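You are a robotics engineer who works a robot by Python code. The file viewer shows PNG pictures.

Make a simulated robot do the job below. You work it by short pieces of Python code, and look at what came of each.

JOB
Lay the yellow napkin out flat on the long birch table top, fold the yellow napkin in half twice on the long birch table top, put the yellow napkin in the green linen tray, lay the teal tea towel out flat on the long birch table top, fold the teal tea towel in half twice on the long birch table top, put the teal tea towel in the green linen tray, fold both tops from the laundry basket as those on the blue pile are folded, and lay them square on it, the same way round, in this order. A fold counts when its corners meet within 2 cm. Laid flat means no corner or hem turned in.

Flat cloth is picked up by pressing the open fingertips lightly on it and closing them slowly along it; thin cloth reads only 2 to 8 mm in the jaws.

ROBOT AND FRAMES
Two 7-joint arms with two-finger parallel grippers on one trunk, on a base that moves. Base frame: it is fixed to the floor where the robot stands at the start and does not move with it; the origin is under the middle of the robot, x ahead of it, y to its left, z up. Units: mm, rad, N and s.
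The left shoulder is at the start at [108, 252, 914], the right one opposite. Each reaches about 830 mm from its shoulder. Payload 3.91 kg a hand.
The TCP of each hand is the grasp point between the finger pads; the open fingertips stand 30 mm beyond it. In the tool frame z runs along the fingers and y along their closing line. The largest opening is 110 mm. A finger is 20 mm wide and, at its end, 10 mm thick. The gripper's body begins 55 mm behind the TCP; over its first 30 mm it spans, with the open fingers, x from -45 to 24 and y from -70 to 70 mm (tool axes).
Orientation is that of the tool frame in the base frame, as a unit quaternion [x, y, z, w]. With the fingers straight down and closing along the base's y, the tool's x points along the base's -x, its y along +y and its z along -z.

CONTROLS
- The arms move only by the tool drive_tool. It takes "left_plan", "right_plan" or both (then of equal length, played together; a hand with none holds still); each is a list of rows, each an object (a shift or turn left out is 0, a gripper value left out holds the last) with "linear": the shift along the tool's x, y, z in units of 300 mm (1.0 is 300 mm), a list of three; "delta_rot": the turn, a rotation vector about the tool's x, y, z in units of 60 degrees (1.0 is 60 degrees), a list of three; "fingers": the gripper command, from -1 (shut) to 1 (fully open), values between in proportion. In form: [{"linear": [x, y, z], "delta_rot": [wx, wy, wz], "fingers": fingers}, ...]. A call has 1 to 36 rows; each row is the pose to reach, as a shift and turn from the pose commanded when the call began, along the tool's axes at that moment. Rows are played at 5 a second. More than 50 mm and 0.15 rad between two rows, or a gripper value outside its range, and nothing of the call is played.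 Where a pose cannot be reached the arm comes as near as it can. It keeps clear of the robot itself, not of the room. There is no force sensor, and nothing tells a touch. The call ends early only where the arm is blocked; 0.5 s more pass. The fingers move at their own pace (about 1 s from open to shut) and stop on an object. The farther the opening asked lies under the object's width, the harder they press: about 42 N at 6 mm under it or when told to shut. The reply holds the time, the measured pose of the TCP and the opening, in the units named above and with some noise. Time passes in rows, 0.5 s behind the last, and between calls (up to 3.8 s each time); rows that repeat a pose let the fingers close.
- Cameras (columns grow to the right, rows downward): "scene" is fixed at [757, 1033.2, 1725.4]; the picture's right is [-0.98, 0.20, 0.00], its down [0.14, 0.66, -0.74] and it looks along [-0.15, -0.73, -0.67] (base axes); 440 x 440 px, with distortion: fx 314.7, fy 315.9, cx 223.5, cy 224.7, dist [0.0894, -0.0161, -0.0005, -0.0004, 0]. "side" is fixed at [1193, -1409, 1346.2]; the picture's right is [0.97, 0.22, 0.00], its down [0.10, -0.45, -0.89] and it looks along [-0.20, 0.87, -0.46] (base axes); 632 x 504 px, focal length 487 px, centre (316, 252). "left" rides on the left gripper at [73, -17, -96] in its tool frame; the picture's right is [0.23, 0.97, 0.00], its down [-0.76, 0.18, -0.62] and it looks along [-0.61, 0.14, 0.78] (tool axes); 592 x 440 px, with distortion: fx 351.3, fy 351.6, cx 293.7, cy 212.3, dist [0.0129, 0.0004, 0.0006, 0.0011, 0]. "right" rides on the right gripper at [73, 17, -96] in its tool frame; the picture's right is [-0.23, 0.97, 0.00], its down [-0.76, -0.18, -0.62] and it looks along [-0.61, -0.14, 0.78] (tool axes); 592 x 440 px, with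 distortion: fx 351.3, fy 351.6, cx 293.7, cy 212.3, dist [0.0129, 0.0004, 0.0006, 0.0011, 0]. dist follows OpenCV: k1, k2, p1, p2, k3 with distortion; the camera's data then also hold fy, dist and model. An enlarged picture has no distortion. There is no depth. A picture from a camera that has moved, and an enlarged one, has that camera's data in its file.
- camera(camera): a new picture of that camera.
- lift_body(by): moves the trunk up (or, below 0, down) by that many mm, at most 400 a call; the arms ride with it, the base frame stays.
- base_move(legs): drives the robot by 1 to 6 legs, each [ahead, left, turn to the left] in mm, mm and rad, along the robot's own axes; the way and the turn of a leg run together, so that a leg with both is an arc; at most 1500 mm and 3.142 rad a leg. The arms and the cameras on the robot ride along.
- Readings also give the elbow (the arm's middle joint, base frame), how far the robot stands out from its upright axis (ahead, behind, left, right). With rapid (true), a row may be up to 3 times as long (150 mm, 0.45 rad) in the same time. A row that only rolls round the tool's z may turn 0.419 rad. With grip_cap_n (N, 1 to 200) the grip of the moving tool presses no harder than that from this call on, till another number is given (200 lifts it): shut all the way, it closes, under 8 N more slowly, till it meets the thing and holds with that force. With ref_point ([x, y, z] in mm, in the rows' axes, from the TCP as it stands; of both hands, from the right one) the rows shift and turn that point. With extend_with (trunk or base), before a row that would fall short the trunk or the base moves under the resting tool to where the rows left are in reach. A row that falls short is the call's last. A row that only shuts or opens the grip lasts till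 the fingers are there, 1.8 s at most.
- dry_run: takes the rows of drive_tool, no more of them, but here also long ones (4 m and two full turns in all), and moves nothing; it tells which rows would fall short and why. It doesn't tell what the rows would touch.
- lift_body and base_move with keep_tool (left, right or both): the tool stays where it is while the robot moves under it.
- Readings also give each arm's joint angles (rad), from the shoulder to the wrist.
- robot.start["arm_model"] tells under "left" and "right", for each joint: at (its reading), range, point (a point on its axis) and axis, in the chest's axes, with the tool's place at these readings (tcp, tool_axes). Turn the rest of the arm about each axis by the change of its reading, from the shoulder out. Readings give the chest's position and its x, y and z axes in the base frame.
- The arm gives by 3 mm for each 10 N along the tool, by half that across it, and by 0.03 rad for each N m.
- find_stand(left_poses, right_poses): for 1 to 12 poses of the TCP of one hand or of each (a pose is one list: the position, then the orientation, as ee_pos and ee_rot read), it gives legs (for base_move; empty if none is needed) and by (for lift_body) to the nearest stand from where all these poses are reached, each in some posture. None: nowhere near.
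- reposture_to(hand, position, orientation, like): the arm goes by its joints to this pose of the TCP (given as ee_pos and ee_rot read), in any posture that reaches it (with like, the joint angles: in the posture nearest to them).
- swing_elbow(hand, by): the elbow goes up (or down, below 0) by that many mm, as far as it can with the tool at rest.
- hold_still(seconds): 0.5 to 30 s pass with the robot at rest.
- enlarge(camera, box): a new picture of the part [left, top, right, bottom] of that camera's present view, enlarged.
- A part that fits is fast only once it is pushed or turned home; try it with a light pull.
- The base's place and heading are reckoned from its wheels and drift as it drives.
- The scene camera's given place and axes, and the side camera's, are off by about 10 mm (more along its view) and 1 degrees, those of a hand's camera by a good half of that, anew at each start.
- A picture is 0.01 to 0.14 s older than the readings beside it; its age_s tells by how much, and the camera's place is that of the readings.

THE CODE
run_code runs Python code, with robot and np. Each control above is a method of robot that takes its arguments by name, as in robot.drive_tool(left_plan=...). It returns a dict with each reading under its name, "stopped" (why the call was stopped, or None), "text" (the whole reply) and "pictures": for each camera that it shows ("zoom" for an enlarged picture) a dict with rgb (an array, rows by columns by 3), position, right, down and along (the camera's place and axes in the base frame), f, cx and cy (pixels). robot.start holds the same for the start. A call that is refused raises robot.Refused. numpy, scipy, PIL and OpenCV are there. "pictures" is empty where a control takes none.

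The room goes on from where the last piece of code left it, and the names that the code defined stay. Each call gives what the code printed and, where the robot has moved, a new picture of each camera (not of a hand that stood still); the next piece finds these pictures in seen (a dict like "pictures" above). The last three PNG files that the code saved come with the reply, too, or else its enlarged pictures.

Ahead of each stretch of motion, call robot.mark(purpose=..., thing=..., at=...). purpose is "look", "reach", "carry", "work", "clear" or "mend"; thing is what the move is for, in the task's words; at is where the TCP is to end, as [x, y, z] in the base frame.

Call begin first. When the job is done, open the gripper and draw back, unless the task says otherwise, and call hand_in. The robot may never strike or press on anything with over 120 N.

Request:
begin()

```text
The code runs in /workdir/runs/start0.
t: 0.0
left_ee_pos: [348.5, 299.1, 1055.5]
left_ee_rot: [-0.001, 1.0, 0.0, 0.0]
left_grip_width: 109.8
left_joint angles: [0.698, 2.271, 0.757, 1.939, 2.524, -1.827, 0.792]
left_elbow: [131.9, 493.1, 1141.4]
right_ee_pos: [421.1, -93.6, 1064.8]
right_ee_rot: [0.0, 1.0, -0.001, 0.0]
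right_grip_width: 109.8
right_joint angles: [2.911, 0.408, -1.304, 1.597, -0.909, 2.011, -1.717]
right_elbow: [358.8, -360.6, 1109.6]
trunk travel left (down, up): [-175.0, 339.0]
robot x, y, heading: [0.0, 0.2, -0.0]
stands out: [469.0, 324.0, 574.0, 429.0]
chest position: [93.4, 0.1, 927.0]
chest axes: [[0.761, 0.0, -0.6488], [0.0, 1.0, 0.0], [0.6488, 0.0, 0.761]]
at 0 s; pictures: scene, right, left, side
```

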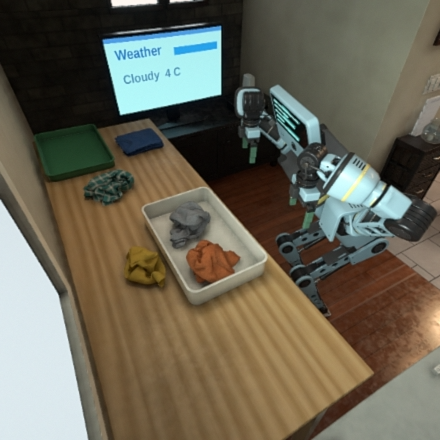

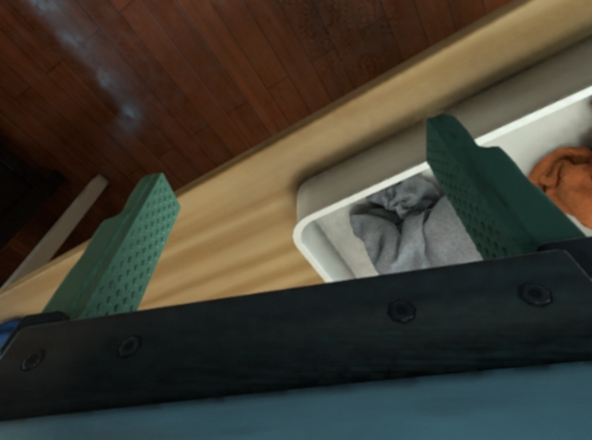

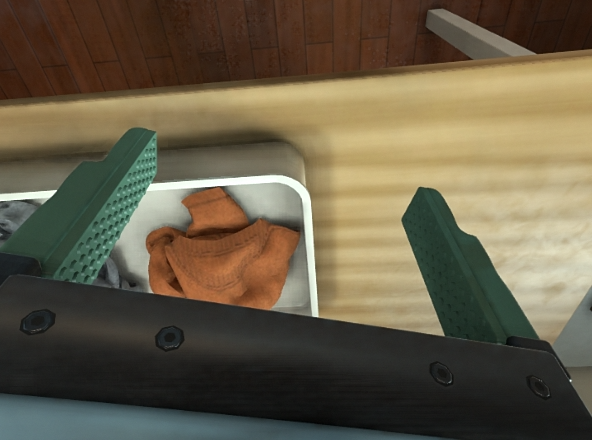

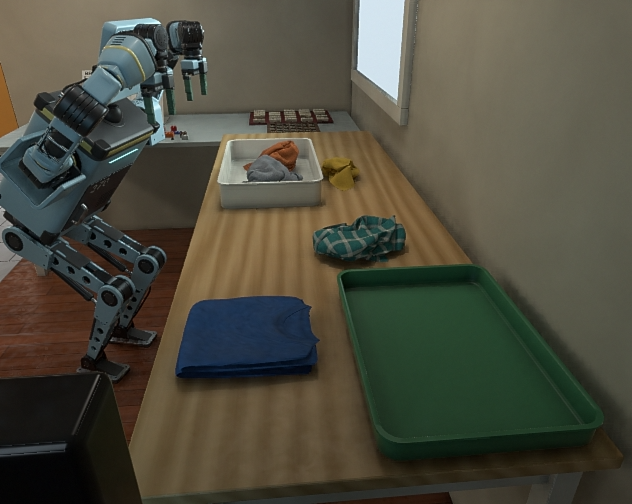

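```python
import numpy as np, cv2, json
from PIL import Image
print({k:(v if k not in('pictures','text') else '..') for k,v in robot.start.items()})
for k,p in robot.start['pictures'].items():
    print(k,{a:b for a,b in p.items() if a!='rgb'})
def save(name,img): Image.fromarray(np.asarray(img).astype(np.uint8)).save(name)
z=robot.enlarge(camera='side',box=[160,270,340,400]); print({a:b for a,b in z['pictures']['zoom'].items() if a!='rgb'}, z['pictures']['zoom']['rgb'].shape)
z=robot.enlarge(camera='scene',box=[105,115,175,165])
z=robot.enlarge(camera='scene',box=[110,170,280,320])
```

```text
{'stopped': None, 'text': '..', 't': 0.0, 'left_ee_pos': [348.5, 299.1, 1055.5], 'left_ee_rot': [-0.001, 1.0, 0.0, 0.0], 'left_grip_width': 109.8, 'left_joint angles': [0.698, 2.271, 0.757, 1.939, 2.524, -1.827, 0.792], 'left_elbow': [131.9, 493.1, 1141.4], 'right_ee_pos': [421.1, -93.6, 1064.8], 'right_ee_rot': [0.0, 1.0, -0.001, 0.0], 'right_grip_width': 109.8, 'right_joint angles': [2.911, 0.408, -1.304, 1.597, -0.909, 2.011, -1.717], 'right_elbow': [358.8, -360.6, 1109.6], 'trunk travel left (down, up)': [-175.0, 339.0], 'robot x, y, heading': [0.0, 0.2, -0.0], 'stands out': [469.0, 324.0, 574.0, 429.0], 'chest position': [93.4, 0.1, 927.0], 'chest axes': [[0.761, 0.0, -0.6488], [0.0, 1.0, 0.0], [0.6488, 0.0, 0.761]], 'pictures': '..', 'arm_model': {'left': {'at': [0.69883, 2.27155, 0.7573, 1.93836, 2.52322, -1.82666, 0.79255], 'range': [[-1.15192, 2.96706], [-0.40143, 2.56563], [-2.56563, 2.56563], [0.03491, 2.51327], [-2.86234, 2.86234], [-2.00713, 2.00713], [-3.00197, 3.00197]], 'point': [[20.0, 182.0, 0.0], [20.0, 252.0, 0.0], [-21.4, 328.3, 49.3], [-111.5, 493.1, 190.4], [-86.0, 442.1, 275.9], [-12.3, 298.4, 408.4], [23.4, 298.4, 366.5]], 'axis': [[0.0, -1.0, 0.0], [0.7656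, 0.0, 0.6433], [0.4147, -0.7644, -0.4936], [0.8833, 0.4685, 0.0166], [-0.353, 0.688, -0.6341], [-0.5409, -0.7031, -0.4616], [-0.6492, 0.0001, 0.7606]], 'slides': [False, False, False, False, False, False, False], 'tcp': [111.1, 298.4, 263.8], 'tool_axes': [[-0.7606, -0.0014, -0.6492], [-0.001, 1.0, -0.001], [0.6492, -0.0001, -0.7606]]}, 'right': {'at': [2.91191, 0.40841, -1.30376, 1.59715, -0.90932, 2.00992, -1.71723], 'range': [[-1.15192, 2.96706], [-0.40143, 2.56563], [-2.56563, 2.56563], [0.03491, 2.51327], [-2.86234, 2.86234], [-2.00713, 2.00713], [-3.00197, 3.00197]], 'point': [[20.0, -182.0, 0.0], [20.0, -252.0, 0.0], [40.9, -291.7, 89.2], [84.4, -357.6, 310.4], [73.4, -280.8, 377.8], [36.8, -93.8, 463.3], [72.5, -93.8, 421.5]], 'axis': [[0.0, -1.0, 0.0], [0.9737, 0.0, -0.2277], [0.2089, -0.3972, 0.8936], [-0.9631, -0.2421, 0.1176], [-0.1751, 0.8954, 0.4095], [-0.7529, 0.1462, -0.6417], [0.6487, 0.0, -0.7611]], 'slides': [False, False, False, False, False, False, False], 'tcp': [160.0, -93.8, 318.7], 'tool_axes': [[-0.7611, 0.0002, -0.6487], [0.0002, 1.0, 0.0001], [0.6487, 0.0, -0.7611]]}}}
scene {'position': array([ 757. , 1033.2, 1725.4]), 'right': array([-0.9789,  0.2045,  0.    ]), 'down': array([ 0.137 ,  0.6558, -0.7424]), 'along': array([-0.1519, -0.7267, -0.67  ]), 'f': 314.7, 'cx': 223.5, 'cy': 224.7, 'fy': 315.9, 'dist': array([ 0.0894, -0.0161, -0.0005, -0.0004,  0.    ]), 'model': 'radial', 'age_s': 0.064}
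right {'position': array([ 349.4,  -77.8, 1162.3]), 'right': array([ 2.265e-01,  9.740e-01, -5.000e-04]), 'down': array([ 0.762 , -0.177 ,  0.6231]), 'along': array([ 0.6067, -0.1415, -0.7822]), 'f': 351.3, 'cx': 293.7, 'cy': 212.3, 'fy': 351.6, 'dist': array([0.0129, 0.0004, 0.0006, 0.0011, 0.    ]), 'model': 'radial', 'age_s': 0.08}
left {'position': array([ 276.5,  281.6, 1150.7]), 'right': array([-2.290e-01,  9.734e-01, -8.000e-04]), 'down': array([0.7607, 0.1794, 0.6238]), 'along': array([ 0.6073,  0.1422, -0.7816]), 'f': 351.3, 'cx': 293.7, 'cy': 212.3, 'fy': 351.6, 'dist': array([0.0129, 0.0004, 0.0006, 0.0011, 0.    ]), 'model': 'radial', 'age_s': 0.074}
side {'position': array([ 1193. , -1409. ,  1346.2]), 'right': array([0.9747, 0.2236, 0.    ]), 'down': array([ 0.1029, -0.4485, -0.8878]), 'along': array([-0.1985,  0.8654, -0.4602]), 'f': 487.4, 'cx': 316.0, 'cy': 252.0, 'age_s': 0.078}
{'position': array([ 1193. , -1409. ,  1346.2]), 'right': array([0.9747, 0.2236, 0.    ]), 'down': array([ 0.1029, -0.4485, -0.8878]), 'along': array([-0.1985,  0.8654, -0.4602]), 'f': 1711.2, 'cx': 547.7, 'cy': -39.4, 'age_s': 0.078} (504, 632, 3)
at 0 s; pictures: 002_zoom.png, 003_zoom.png, 004_zoom.png
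```

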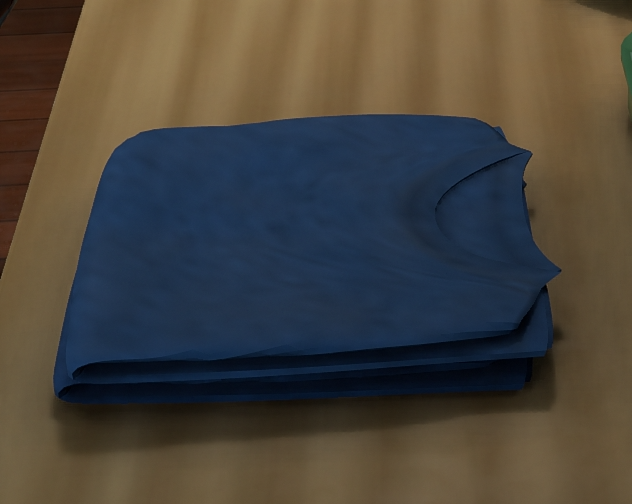

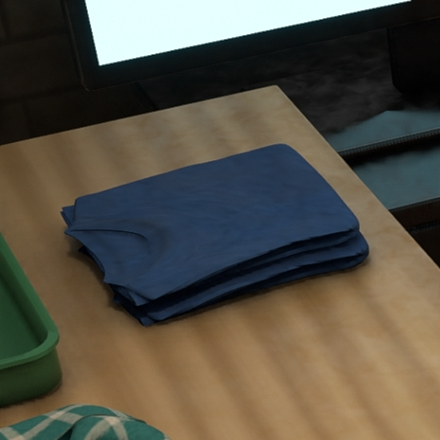

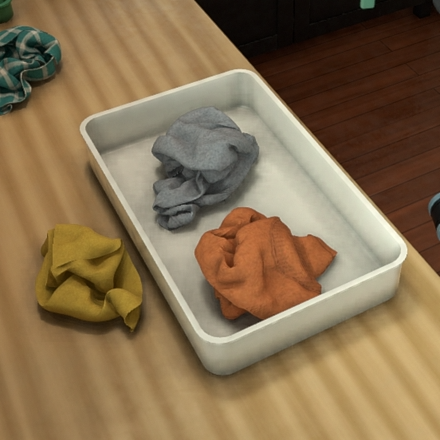

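```python
lib = r'''
import numpy as np, cv2
from PIL import Image
from scipy.spatial.transform import Rotation as R
def save(name,img): Image.fromarray(np.asarray(img).astype(np.uint8)).save(name)
def camR(p): return np.array([p['right'],p['down'],p['along']],float)
def Kof(p): return np.array([[p['f'],0,p['cx']],[0,p.get('fy',p['f']),p['cy']],[0,0,1.]])
def ray(p,uv):
    uv=np.array(uv,float).reshape(-1,1,2)
    d=p.get('dist',None)
    n=cv2.undistortPoints(uv,Kof(p),None if d is None else np.array(d,float)).reshape(-1,2)
    r=np.c_[n,np.ones(len(n))]@camR(p)
    return r/np.linalg.norm(r,axis=1,keepdims=True)
def onz(p,uv,z):
    r=ray(p,uv); o=np.array(p['position'],float)
    t=(z-o[2])/r[:,2]
    out=o+r*t[:,None]
    return out[0] if np.ndim(uv)==1 else out
def proj(p,P):
    P=np.array(P,float); s=P.ndim==1; P=P.reshape(-1,3)
    c=(P-np.array(p['position']))@camR(p).T
    x=c[:,0]/c[:,2]; y=c[:,1]/c[:,2]
    d=p.get('dist',None)
    if d is not None:
        r2=x*x+y*y; k=1+d[0]*r2+d[1]*r2*r2+d[4]*r2**3
        x,y=x*k+2*d[2]*x*y+d[3]*(r2+2*x*x), y*k+d[2]*(r2+2*y*y)+2*d[3]*x*y
    o=np.c_[x*p['f']+p['cx'],y*p.get('fy',p['f'])+p['cy']]
    return o[0] if s else o
def tri(*obs):
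    A=np.zeros((3,3));b=np.zeros(3)
    for p,uv in obs:
        r=ray(p,uv)[0];M=np.eye(3)-np.outer(r,r);A+=M;b+=M@np.array(p['position'])
    X=np.linalg.solve(A,b)
    e=[np.linalg.norm(np.cross(X-np.array(p['position']),ray(p,uv)[0])) for p,uv in obs]
    return X,np.round(e,1)
'''
open('lib.py','w').write(lib); exec(lib)
S=robot.start['pictures']
for k in ['scene','side','left','right']:
    save(k+'0.png',cv2.resize(S[k]['rgb'],None,fx=2.2,fy=2.2,interpolation=cv2.INTER_CUBIC))
# table corners
print(tri((S['scene'],(150,118)),(S['side'],(142,500))))
print(tri((S['scene'],(373,374)),(S['side'],(224,133))))
print(tri((S['scene'],(141,207)),(S['side'],(322,177))))
save('a.png',cv2.resize(S['scene']['rgb'],None,fx=2.2,fy=2.2,interpolation=cv2.INTER_CUBIC))
save('b.png',cv2.resize(S['side']['rgb'],None,fx=2,fy=2,interpolation=cv2.INTER_CUBIC))
```

```text
(array([  854.15259855, -1077.28430503,   806.50187351]), array([41.8, 41.8]))
(array([258.89878051, 725.34756777, 789.78697165]), array([1.5, 1.5]))
(array([893.33127937, -60.9371943 , 880.9432529 ]), array([8.5, 8.5]))
at 0 s; pictures: right0.png, a.png, b.png
```

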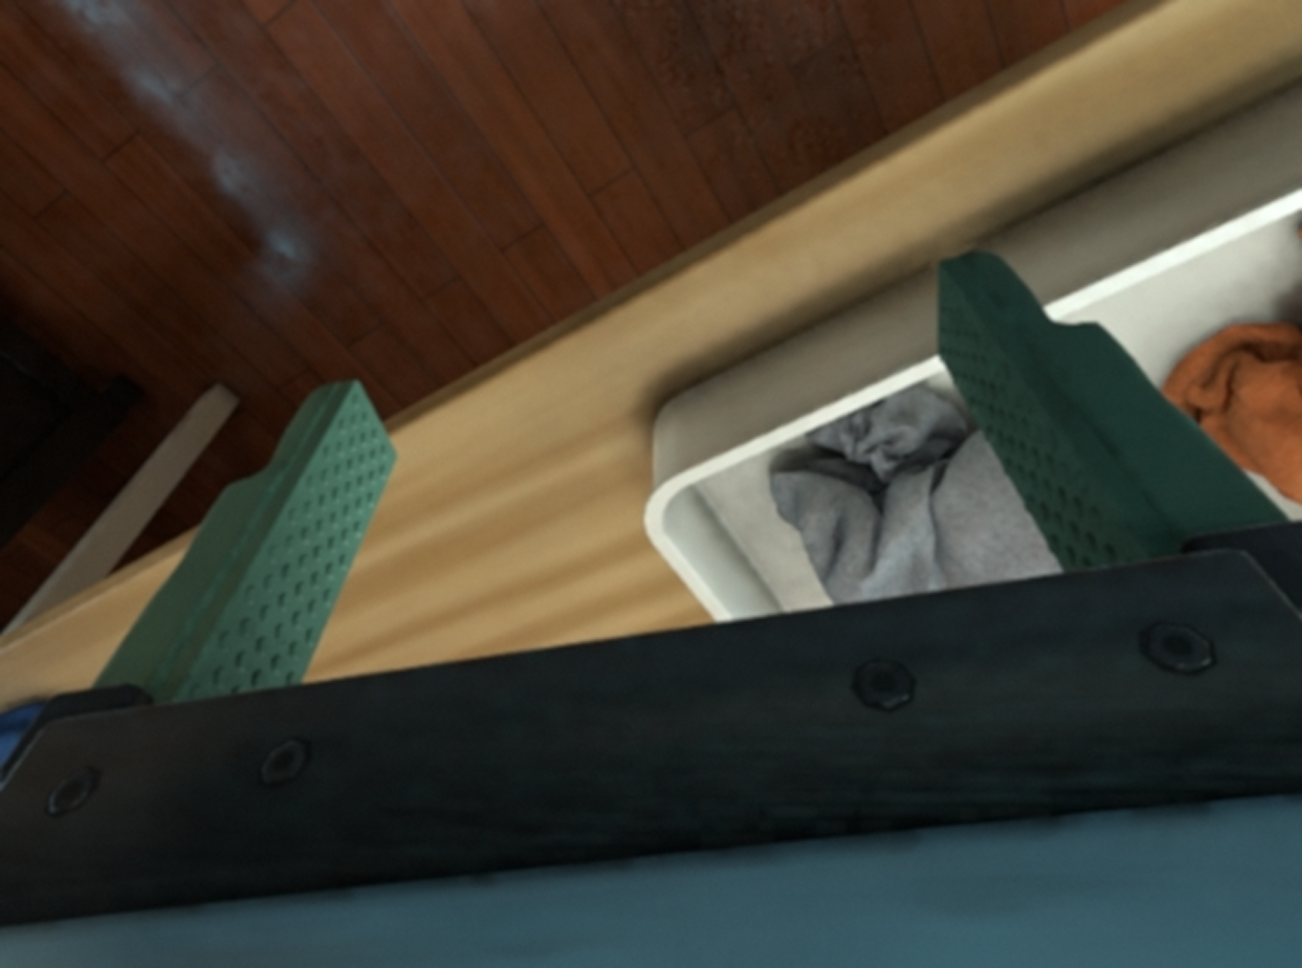

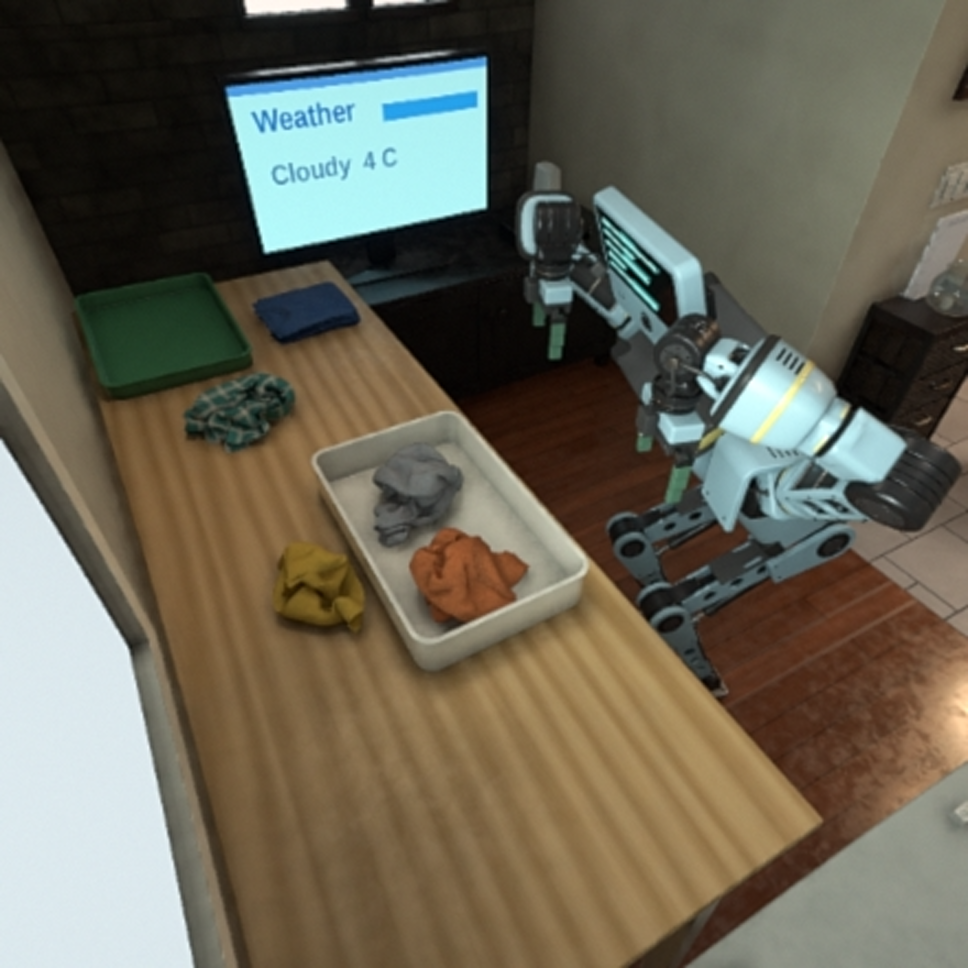

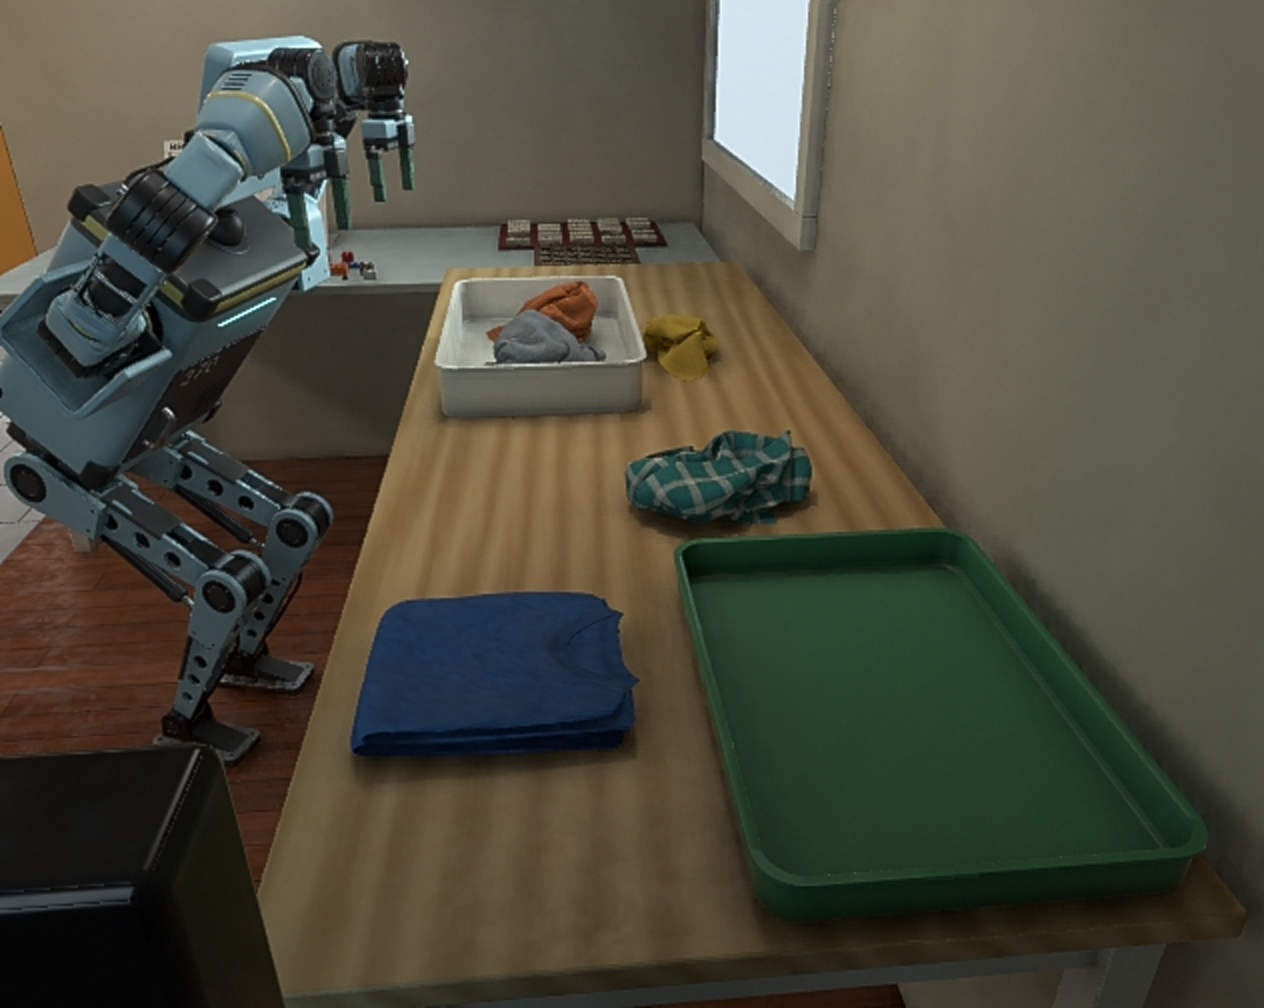

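```python
lib2 = r'''
def ortho(p,x0,x1,y0,y1,z,s=1.0,T=None,grid=0):
    # picture: up = +x, left = +y ; s px per mm ; T: 3x3 matrix from map frame to base (2D homogeneous)
    xs=x1-np.arange(int((x1-x0)*s))/s; ys=y1-np.arange(int((y1-y0)*s))/s
    X,Y=np.meshgrid(xs,ys,indexing='ij')
    P=np.c_[X.ravel(),Y.ravel(),np.ones(X.size)]
    if T is not None: P=P@T.T
    P[:,2]=z
    uv=proj(p,P).astype(np.float32)
    c=(P-np.array(p['position']))@camR(p).T
    bad=(c[:,2]<=0)|((c[:,0]**2+c[:,1]**2)>1.6*c[:,2]**2)
    uv[bad]=-10
    im=cv2.remap(np.ascontiguousarray(p['rgb']),uv[:,0].reshape(X.shape),uv[:,1].reshape(X.shape),cv2.INTER_CUBIC)
    if grid: im=gridon(im,x0,x1,y0,y1,s,grid)
    return im
def gridon(im,x0,x1,y0,y1,s,grid):
    im=im.copy(); o=im.copy()
    for x in np.arange(np.ceil(x0/grid)*grid,x1,grid):
        r=int(round((x1-x)*s)); cv2.line(o,(0,r),(im.shape[1],r),(255,255,255),1)
    for y in np.arange(np.ceil(y0/grid)*grid,y1,grid):
        c=int(round((y1-y)*s)); cv2.line(o,(c,0),(c,im.shape[0]),(255,255,255),1)
    im=cv2.addWeighted(im,.75,o,.25,0)
    for x in np.arange(np.ceil(x0/grid)*grid,x1,grid):
        r=int(round((x1-x)*s)); cv2.putText(im,str(int(x)),(2,r-2),0,.4,(255,255,255),1,cv2.LINE_AA)
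    for y in np.arange(np.ceil(y0/grid)*grid,y1,grid):
        c=int(round((y1-y)*s)); cv2.putText(im,str(int(y)),(c+2,12),0,.4,(255,255,255),1,cv2.LINE_AA)
    return im
'''
open('lib2.py','w').write(lib2); exec(lib2)
save('a.png',ortho(S['scene'],100,1500,-1200,1100,790,.6,grid=100))
save('b.png',ortho(S['side'],100,1500,-1200,1100,790,.6,grid=100))
```

```text
at 0 s; pictures: a.png, b.png
```

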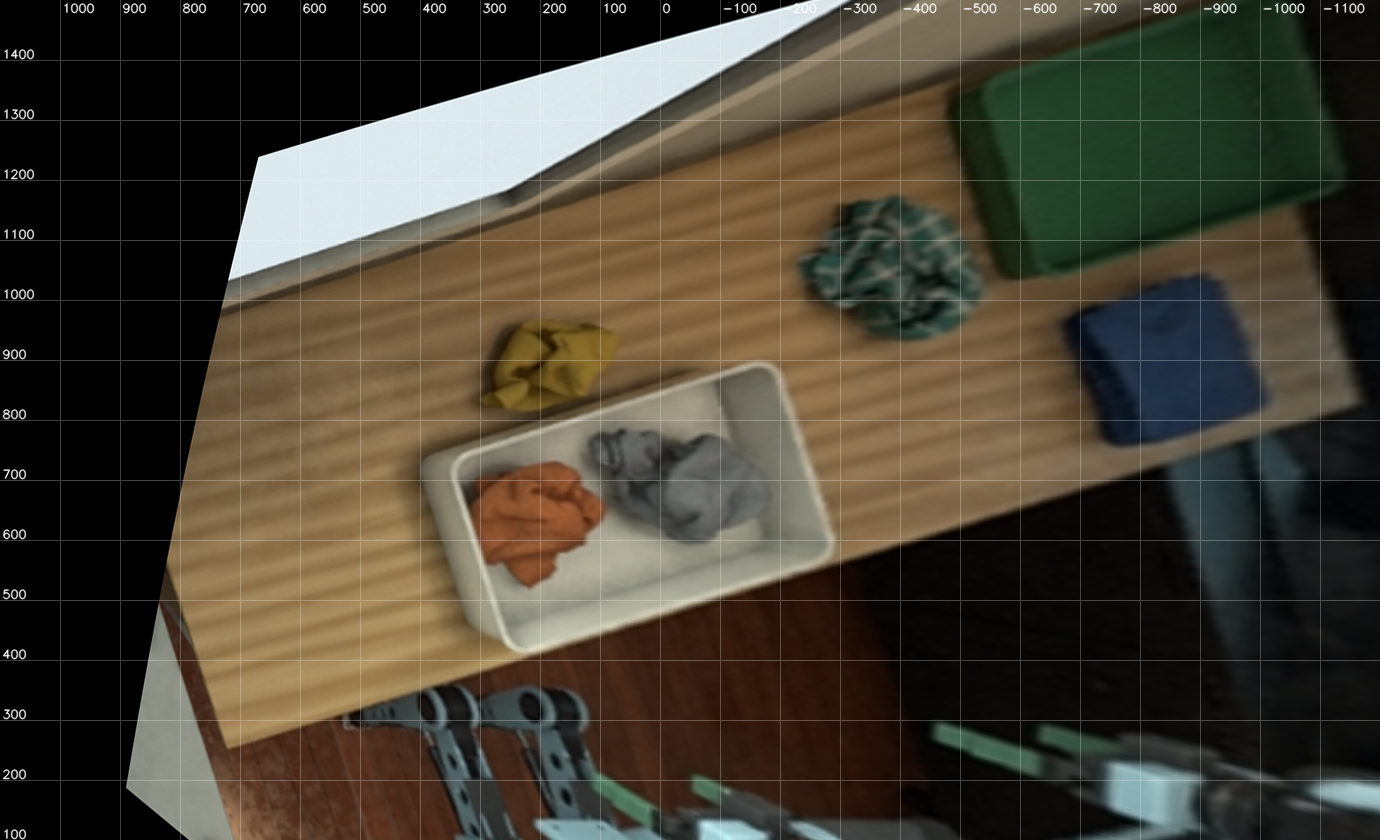

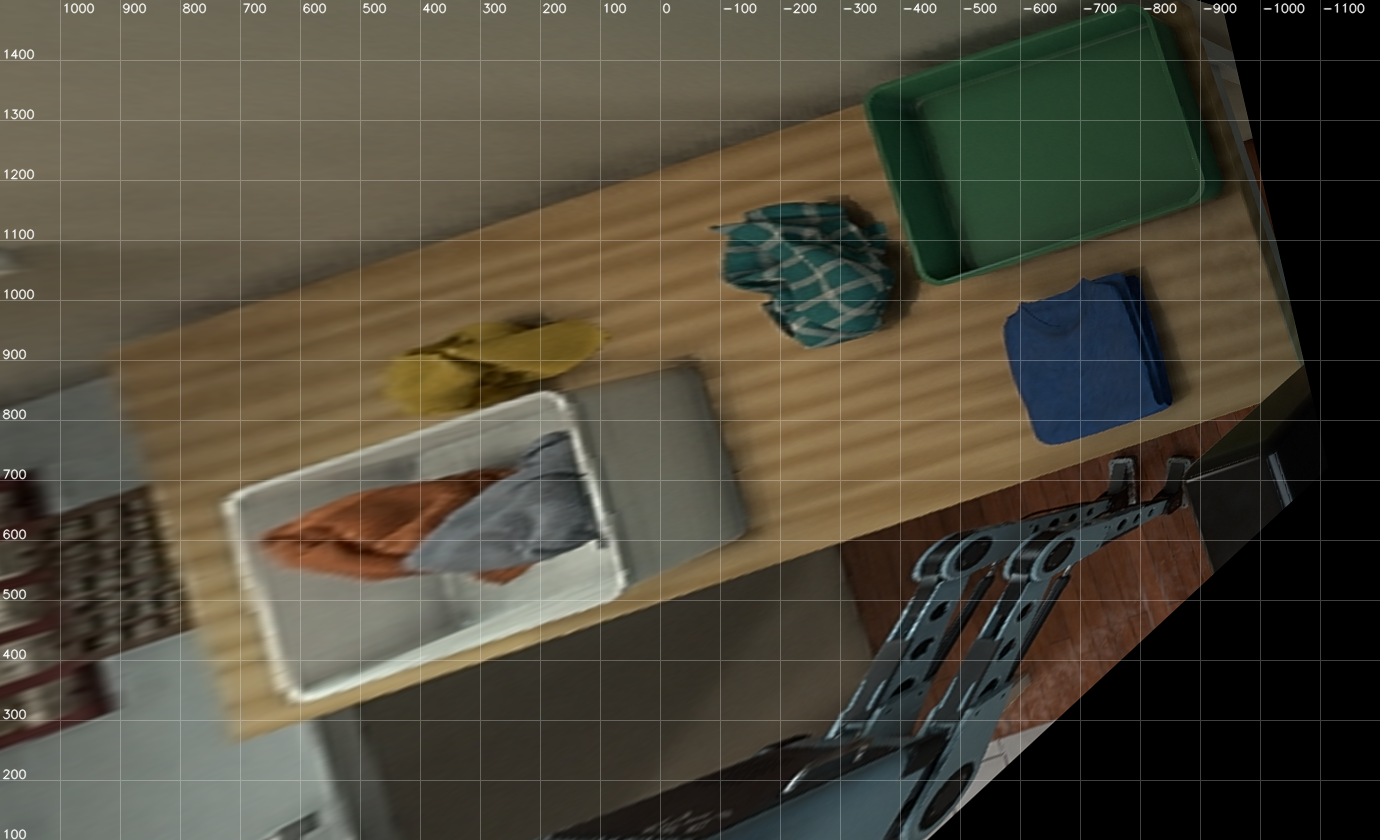

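```python
def zoom(cam,box): return robot.enlarge(camera=cam,box=[float(b) for b in box])['pictures']['zoom']
def bright(im,g=0.6): return (255*(np.asarray(im)/255.)**g).astype(np.uint8)
z1=zoom('side',[165,310,270,394]); z2=zoom('side',[235,305,340,389]); z3=zoom('scene',[103,105,176,178])
save('a.png',cv2.resize(bright(z1['rgb'],.5),None,fx=1.6,fy=1.6,interpolation=cv2.INTER_CUBIC))
save('b.png',cv2.resize(bright(z2['rgb'],.5),None,fx=1.6,fy=1.6,interpolation=cv2.INTER_CUBIC))
save('c.png',cv2.resize(bright(z3['rgb'],.5),None,fx=2.4,fy=2.4,interpolation=cv2.INTER_CUBIC))
```

```text
at 0 s; pictures: a.png, b.png, c.png
```

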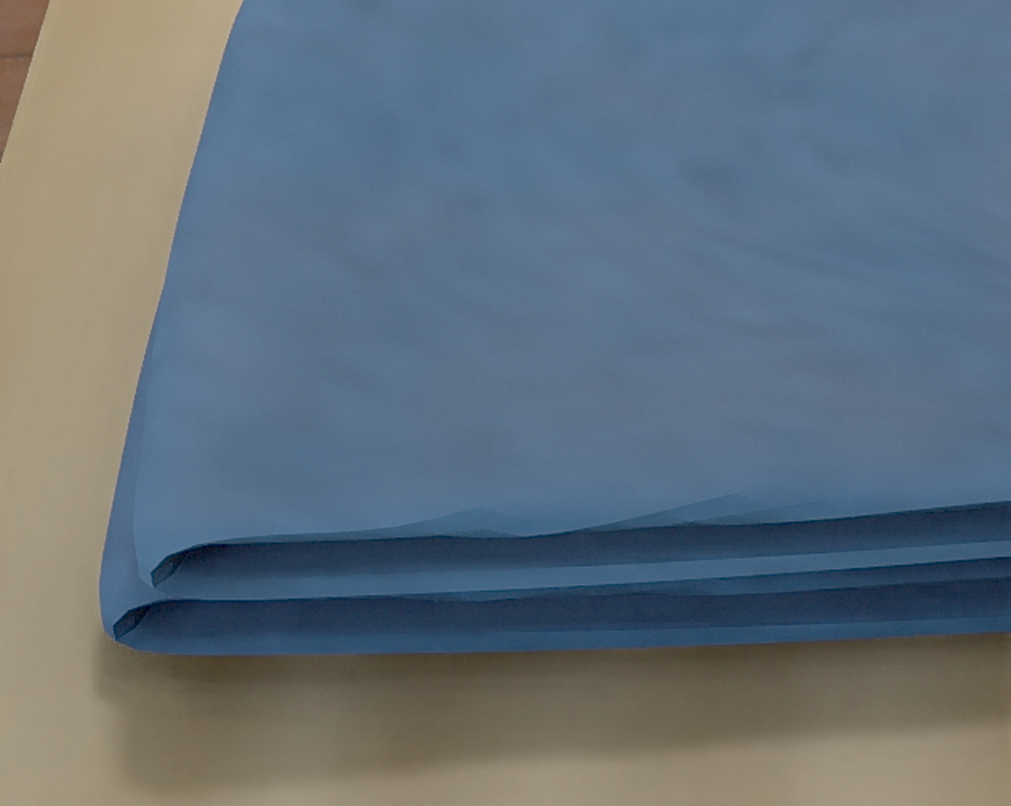

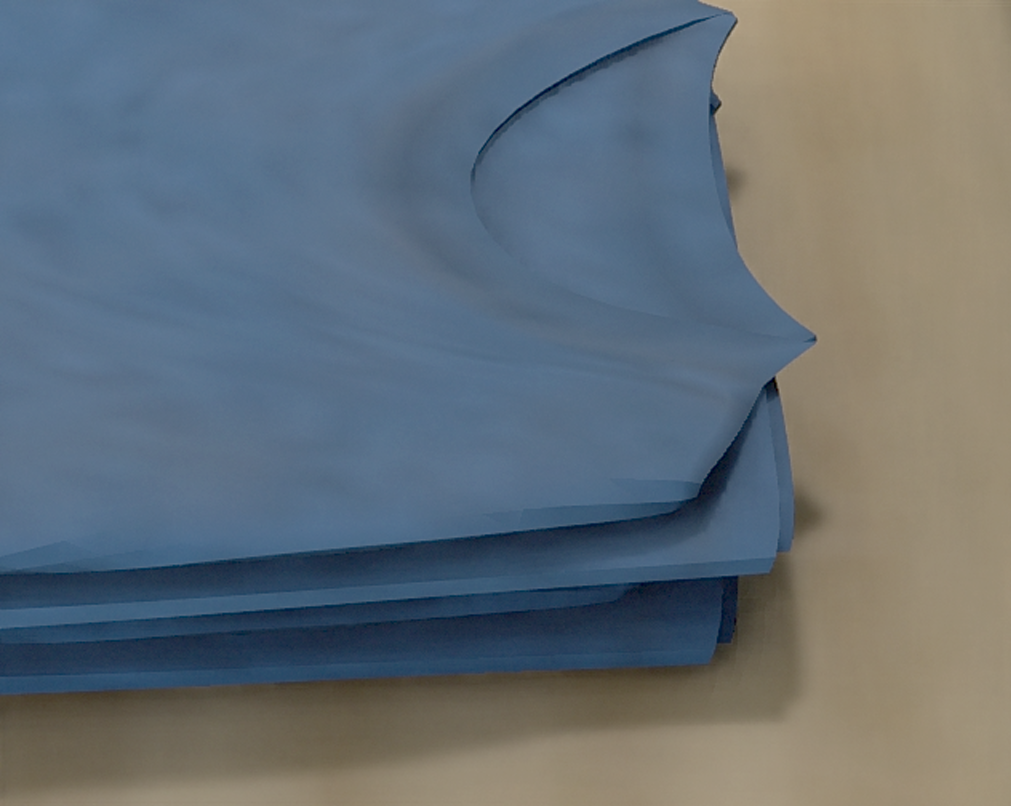

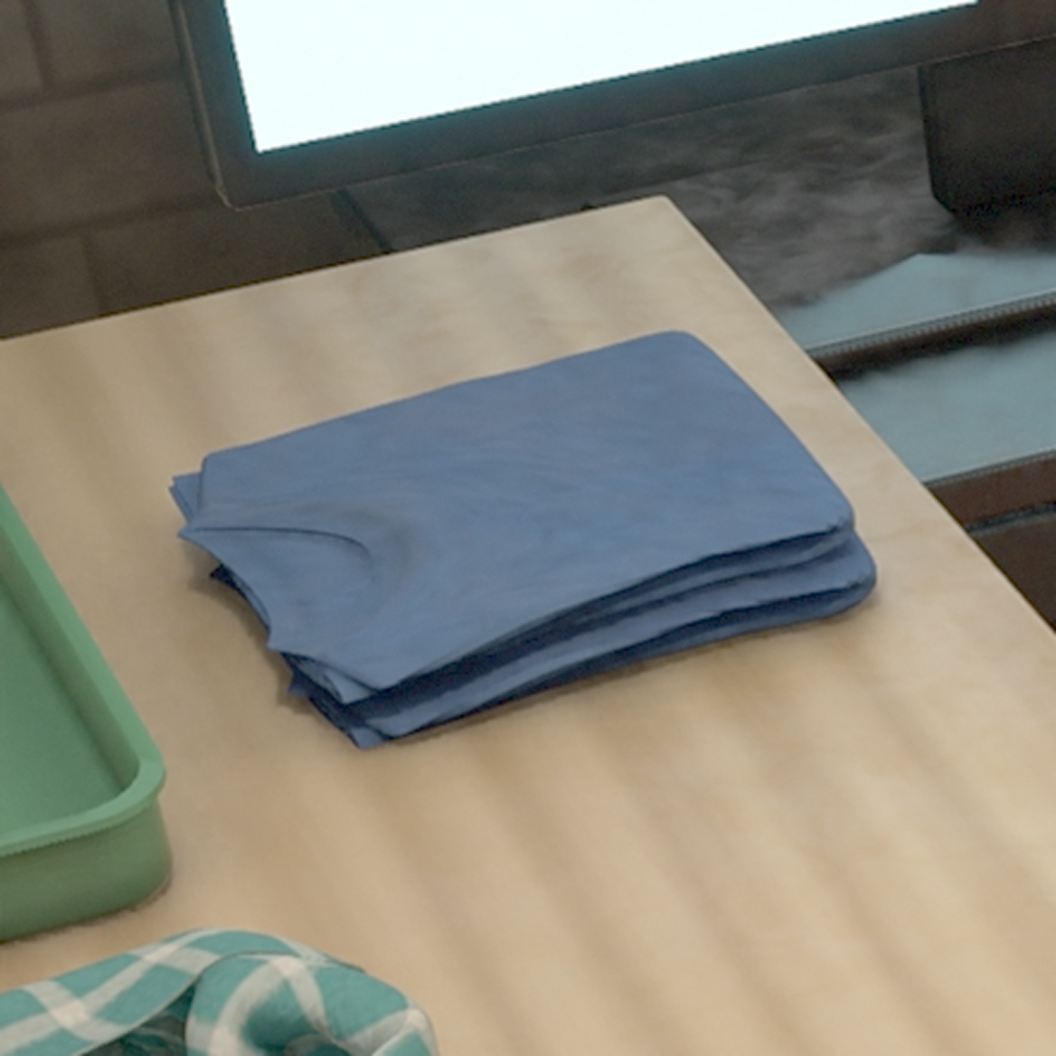

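```python
zs={}
zs['sc_R']=zoom('scene',[215,105,289,179]); zs['sc_L']=zoom('scene',[265,165,339,239]); zs['sd_H']=zoom('side',[125,55,230,139])
def marks(p,pts,k=2):
    im=cv2.resize(bright(p['rgb'],.7),None,fx=k,fy=k,interpolation=cv2.INTER_CUBIC)
    for P in pts:
        u=(proj(p,P)+.5)*k-.5
        if np.all(np.abs(u)<5000): cv2.circle(im,(int(round(u[0])),int(round(u[1]))),3,(255,0,0),-1)
    return im
def tips(pos,q,w):
    Rm=R.from_quat(q).as_matrix()
    return [np.array(pos)+Rm@np.array([sx*10,sy*(w/2+t),30]) for sy in(-1,1) for sx in (-1,1) for t in (0,10)]
st=robot.start
tp=tips(st['left_ee_pos'],st['left_ee_rot'],109.8)+tips(st['right_ee_pos'],st['right_ee_rot'],109.8)
save('a.png',marks(zs['sc_R'],tp));save('b.png',marks(zs['sc_L'],tp));save('c.png',marks(zs['sd_H'],tp))
```

```text
at 0 s; pictures: a.png, b.png, c.png
```

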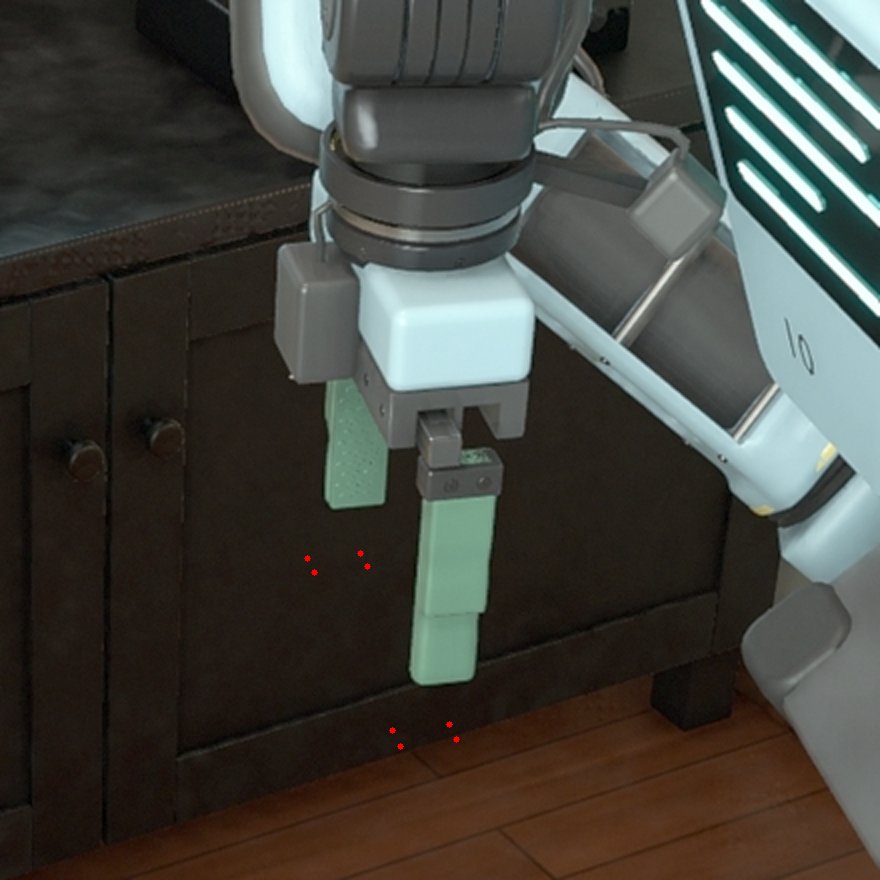

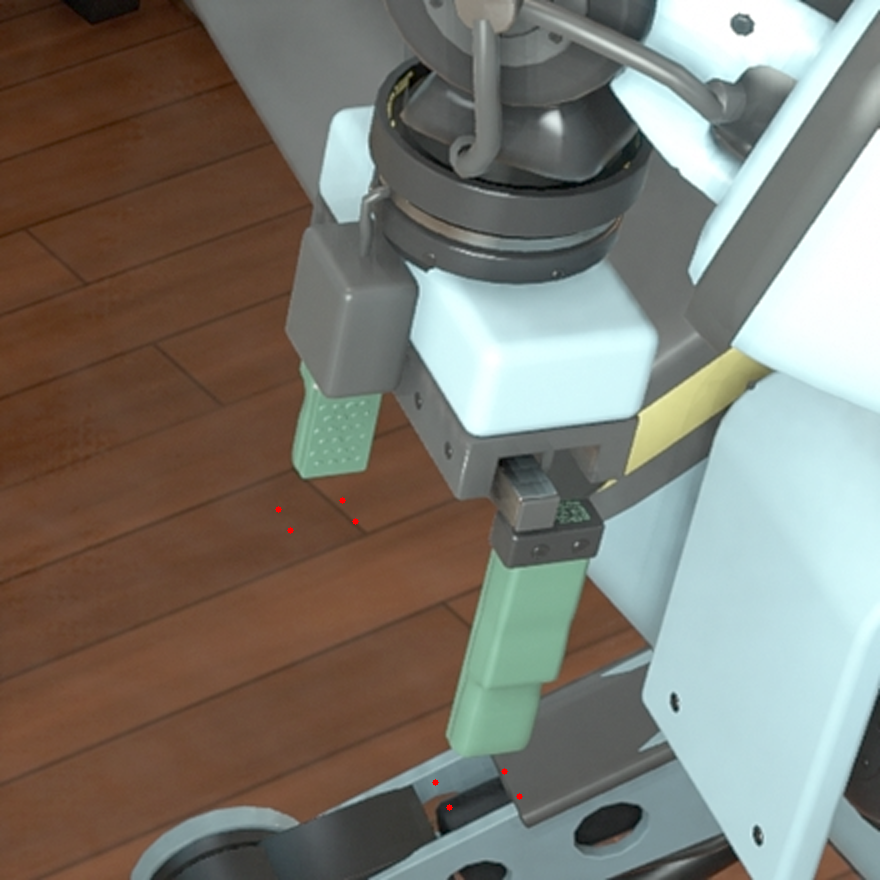

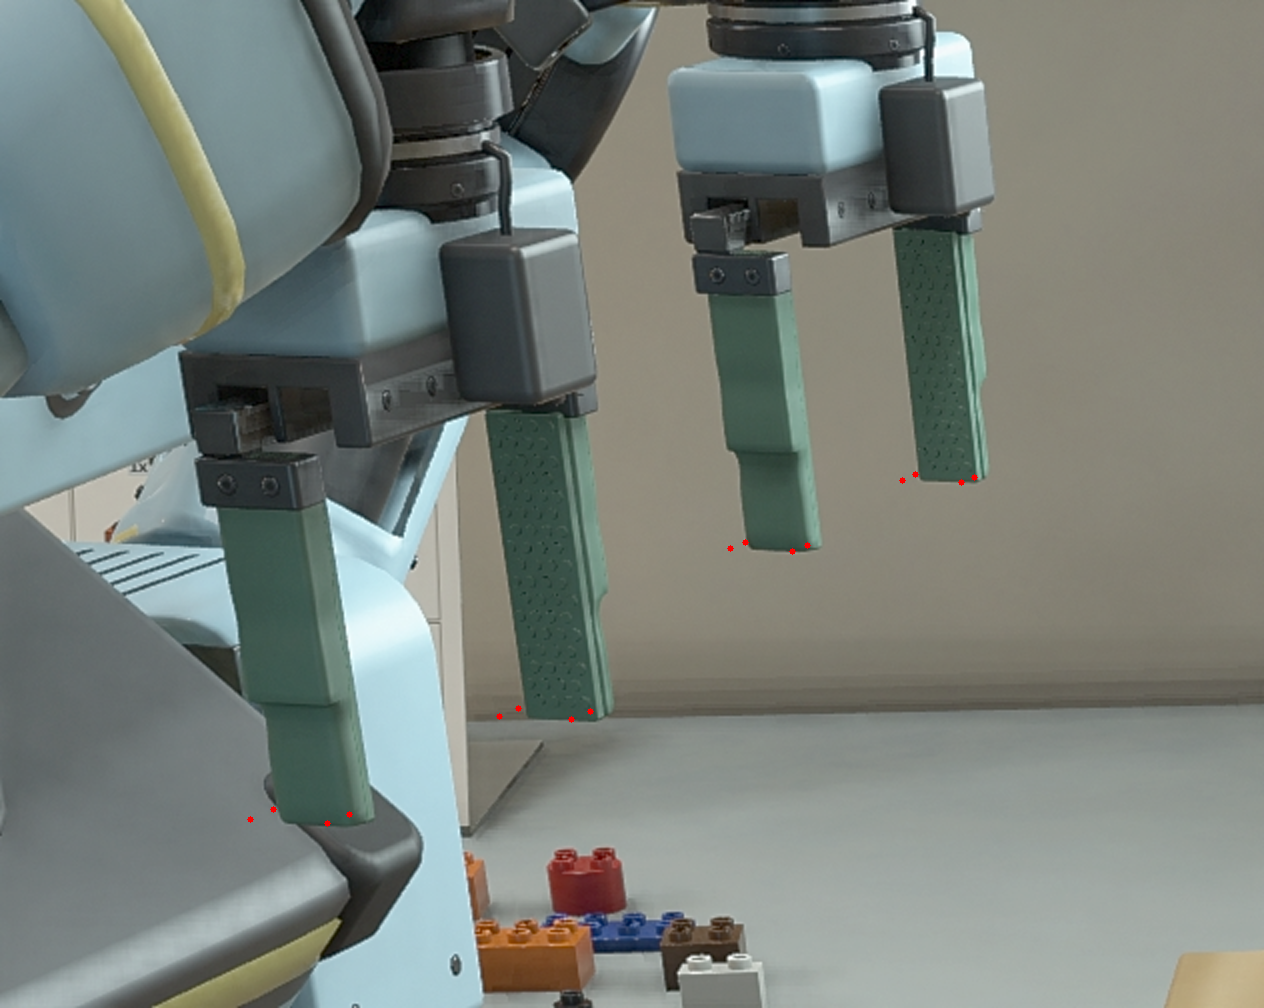

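```python
zs['sc_FL']=zoom('scene',[320,340,394,414]); zs['sd_far']=zoom('side',[215,115,385,200]); zs['sc_nap']=zoom('scene',[110,230,184,304]); zs['sd_nap']=zoom('side',[290,125,395,209])
zs['sc_pile']=z3; zs['sd_pile']=z2
save('a.png',np.hstack([cv2.resize(zs['sc_FL']['rgb'],None,fx=2,fy=2,interpolation=cv2.INTER_CUBIC),cv2.resize(bright(zs['sc_nap']['rgb']),None,fx=2,fy=2,interpolation=cv2.INTER_CUBIC)]))
save('b.png',cv2.resize(zs['sd_far']['rgb'],None,fx=2,fy=2,interpolation=cv2.INTER_CUBIC))
save('c.png',cv2.resize(bright(zs['sd_nap']['rgb']),None,fx=2,fy=2,interpolation=cv2.INTER_CUBIC))
```

```text
at 0 s; pictures: a.png, b.png, c.png
```

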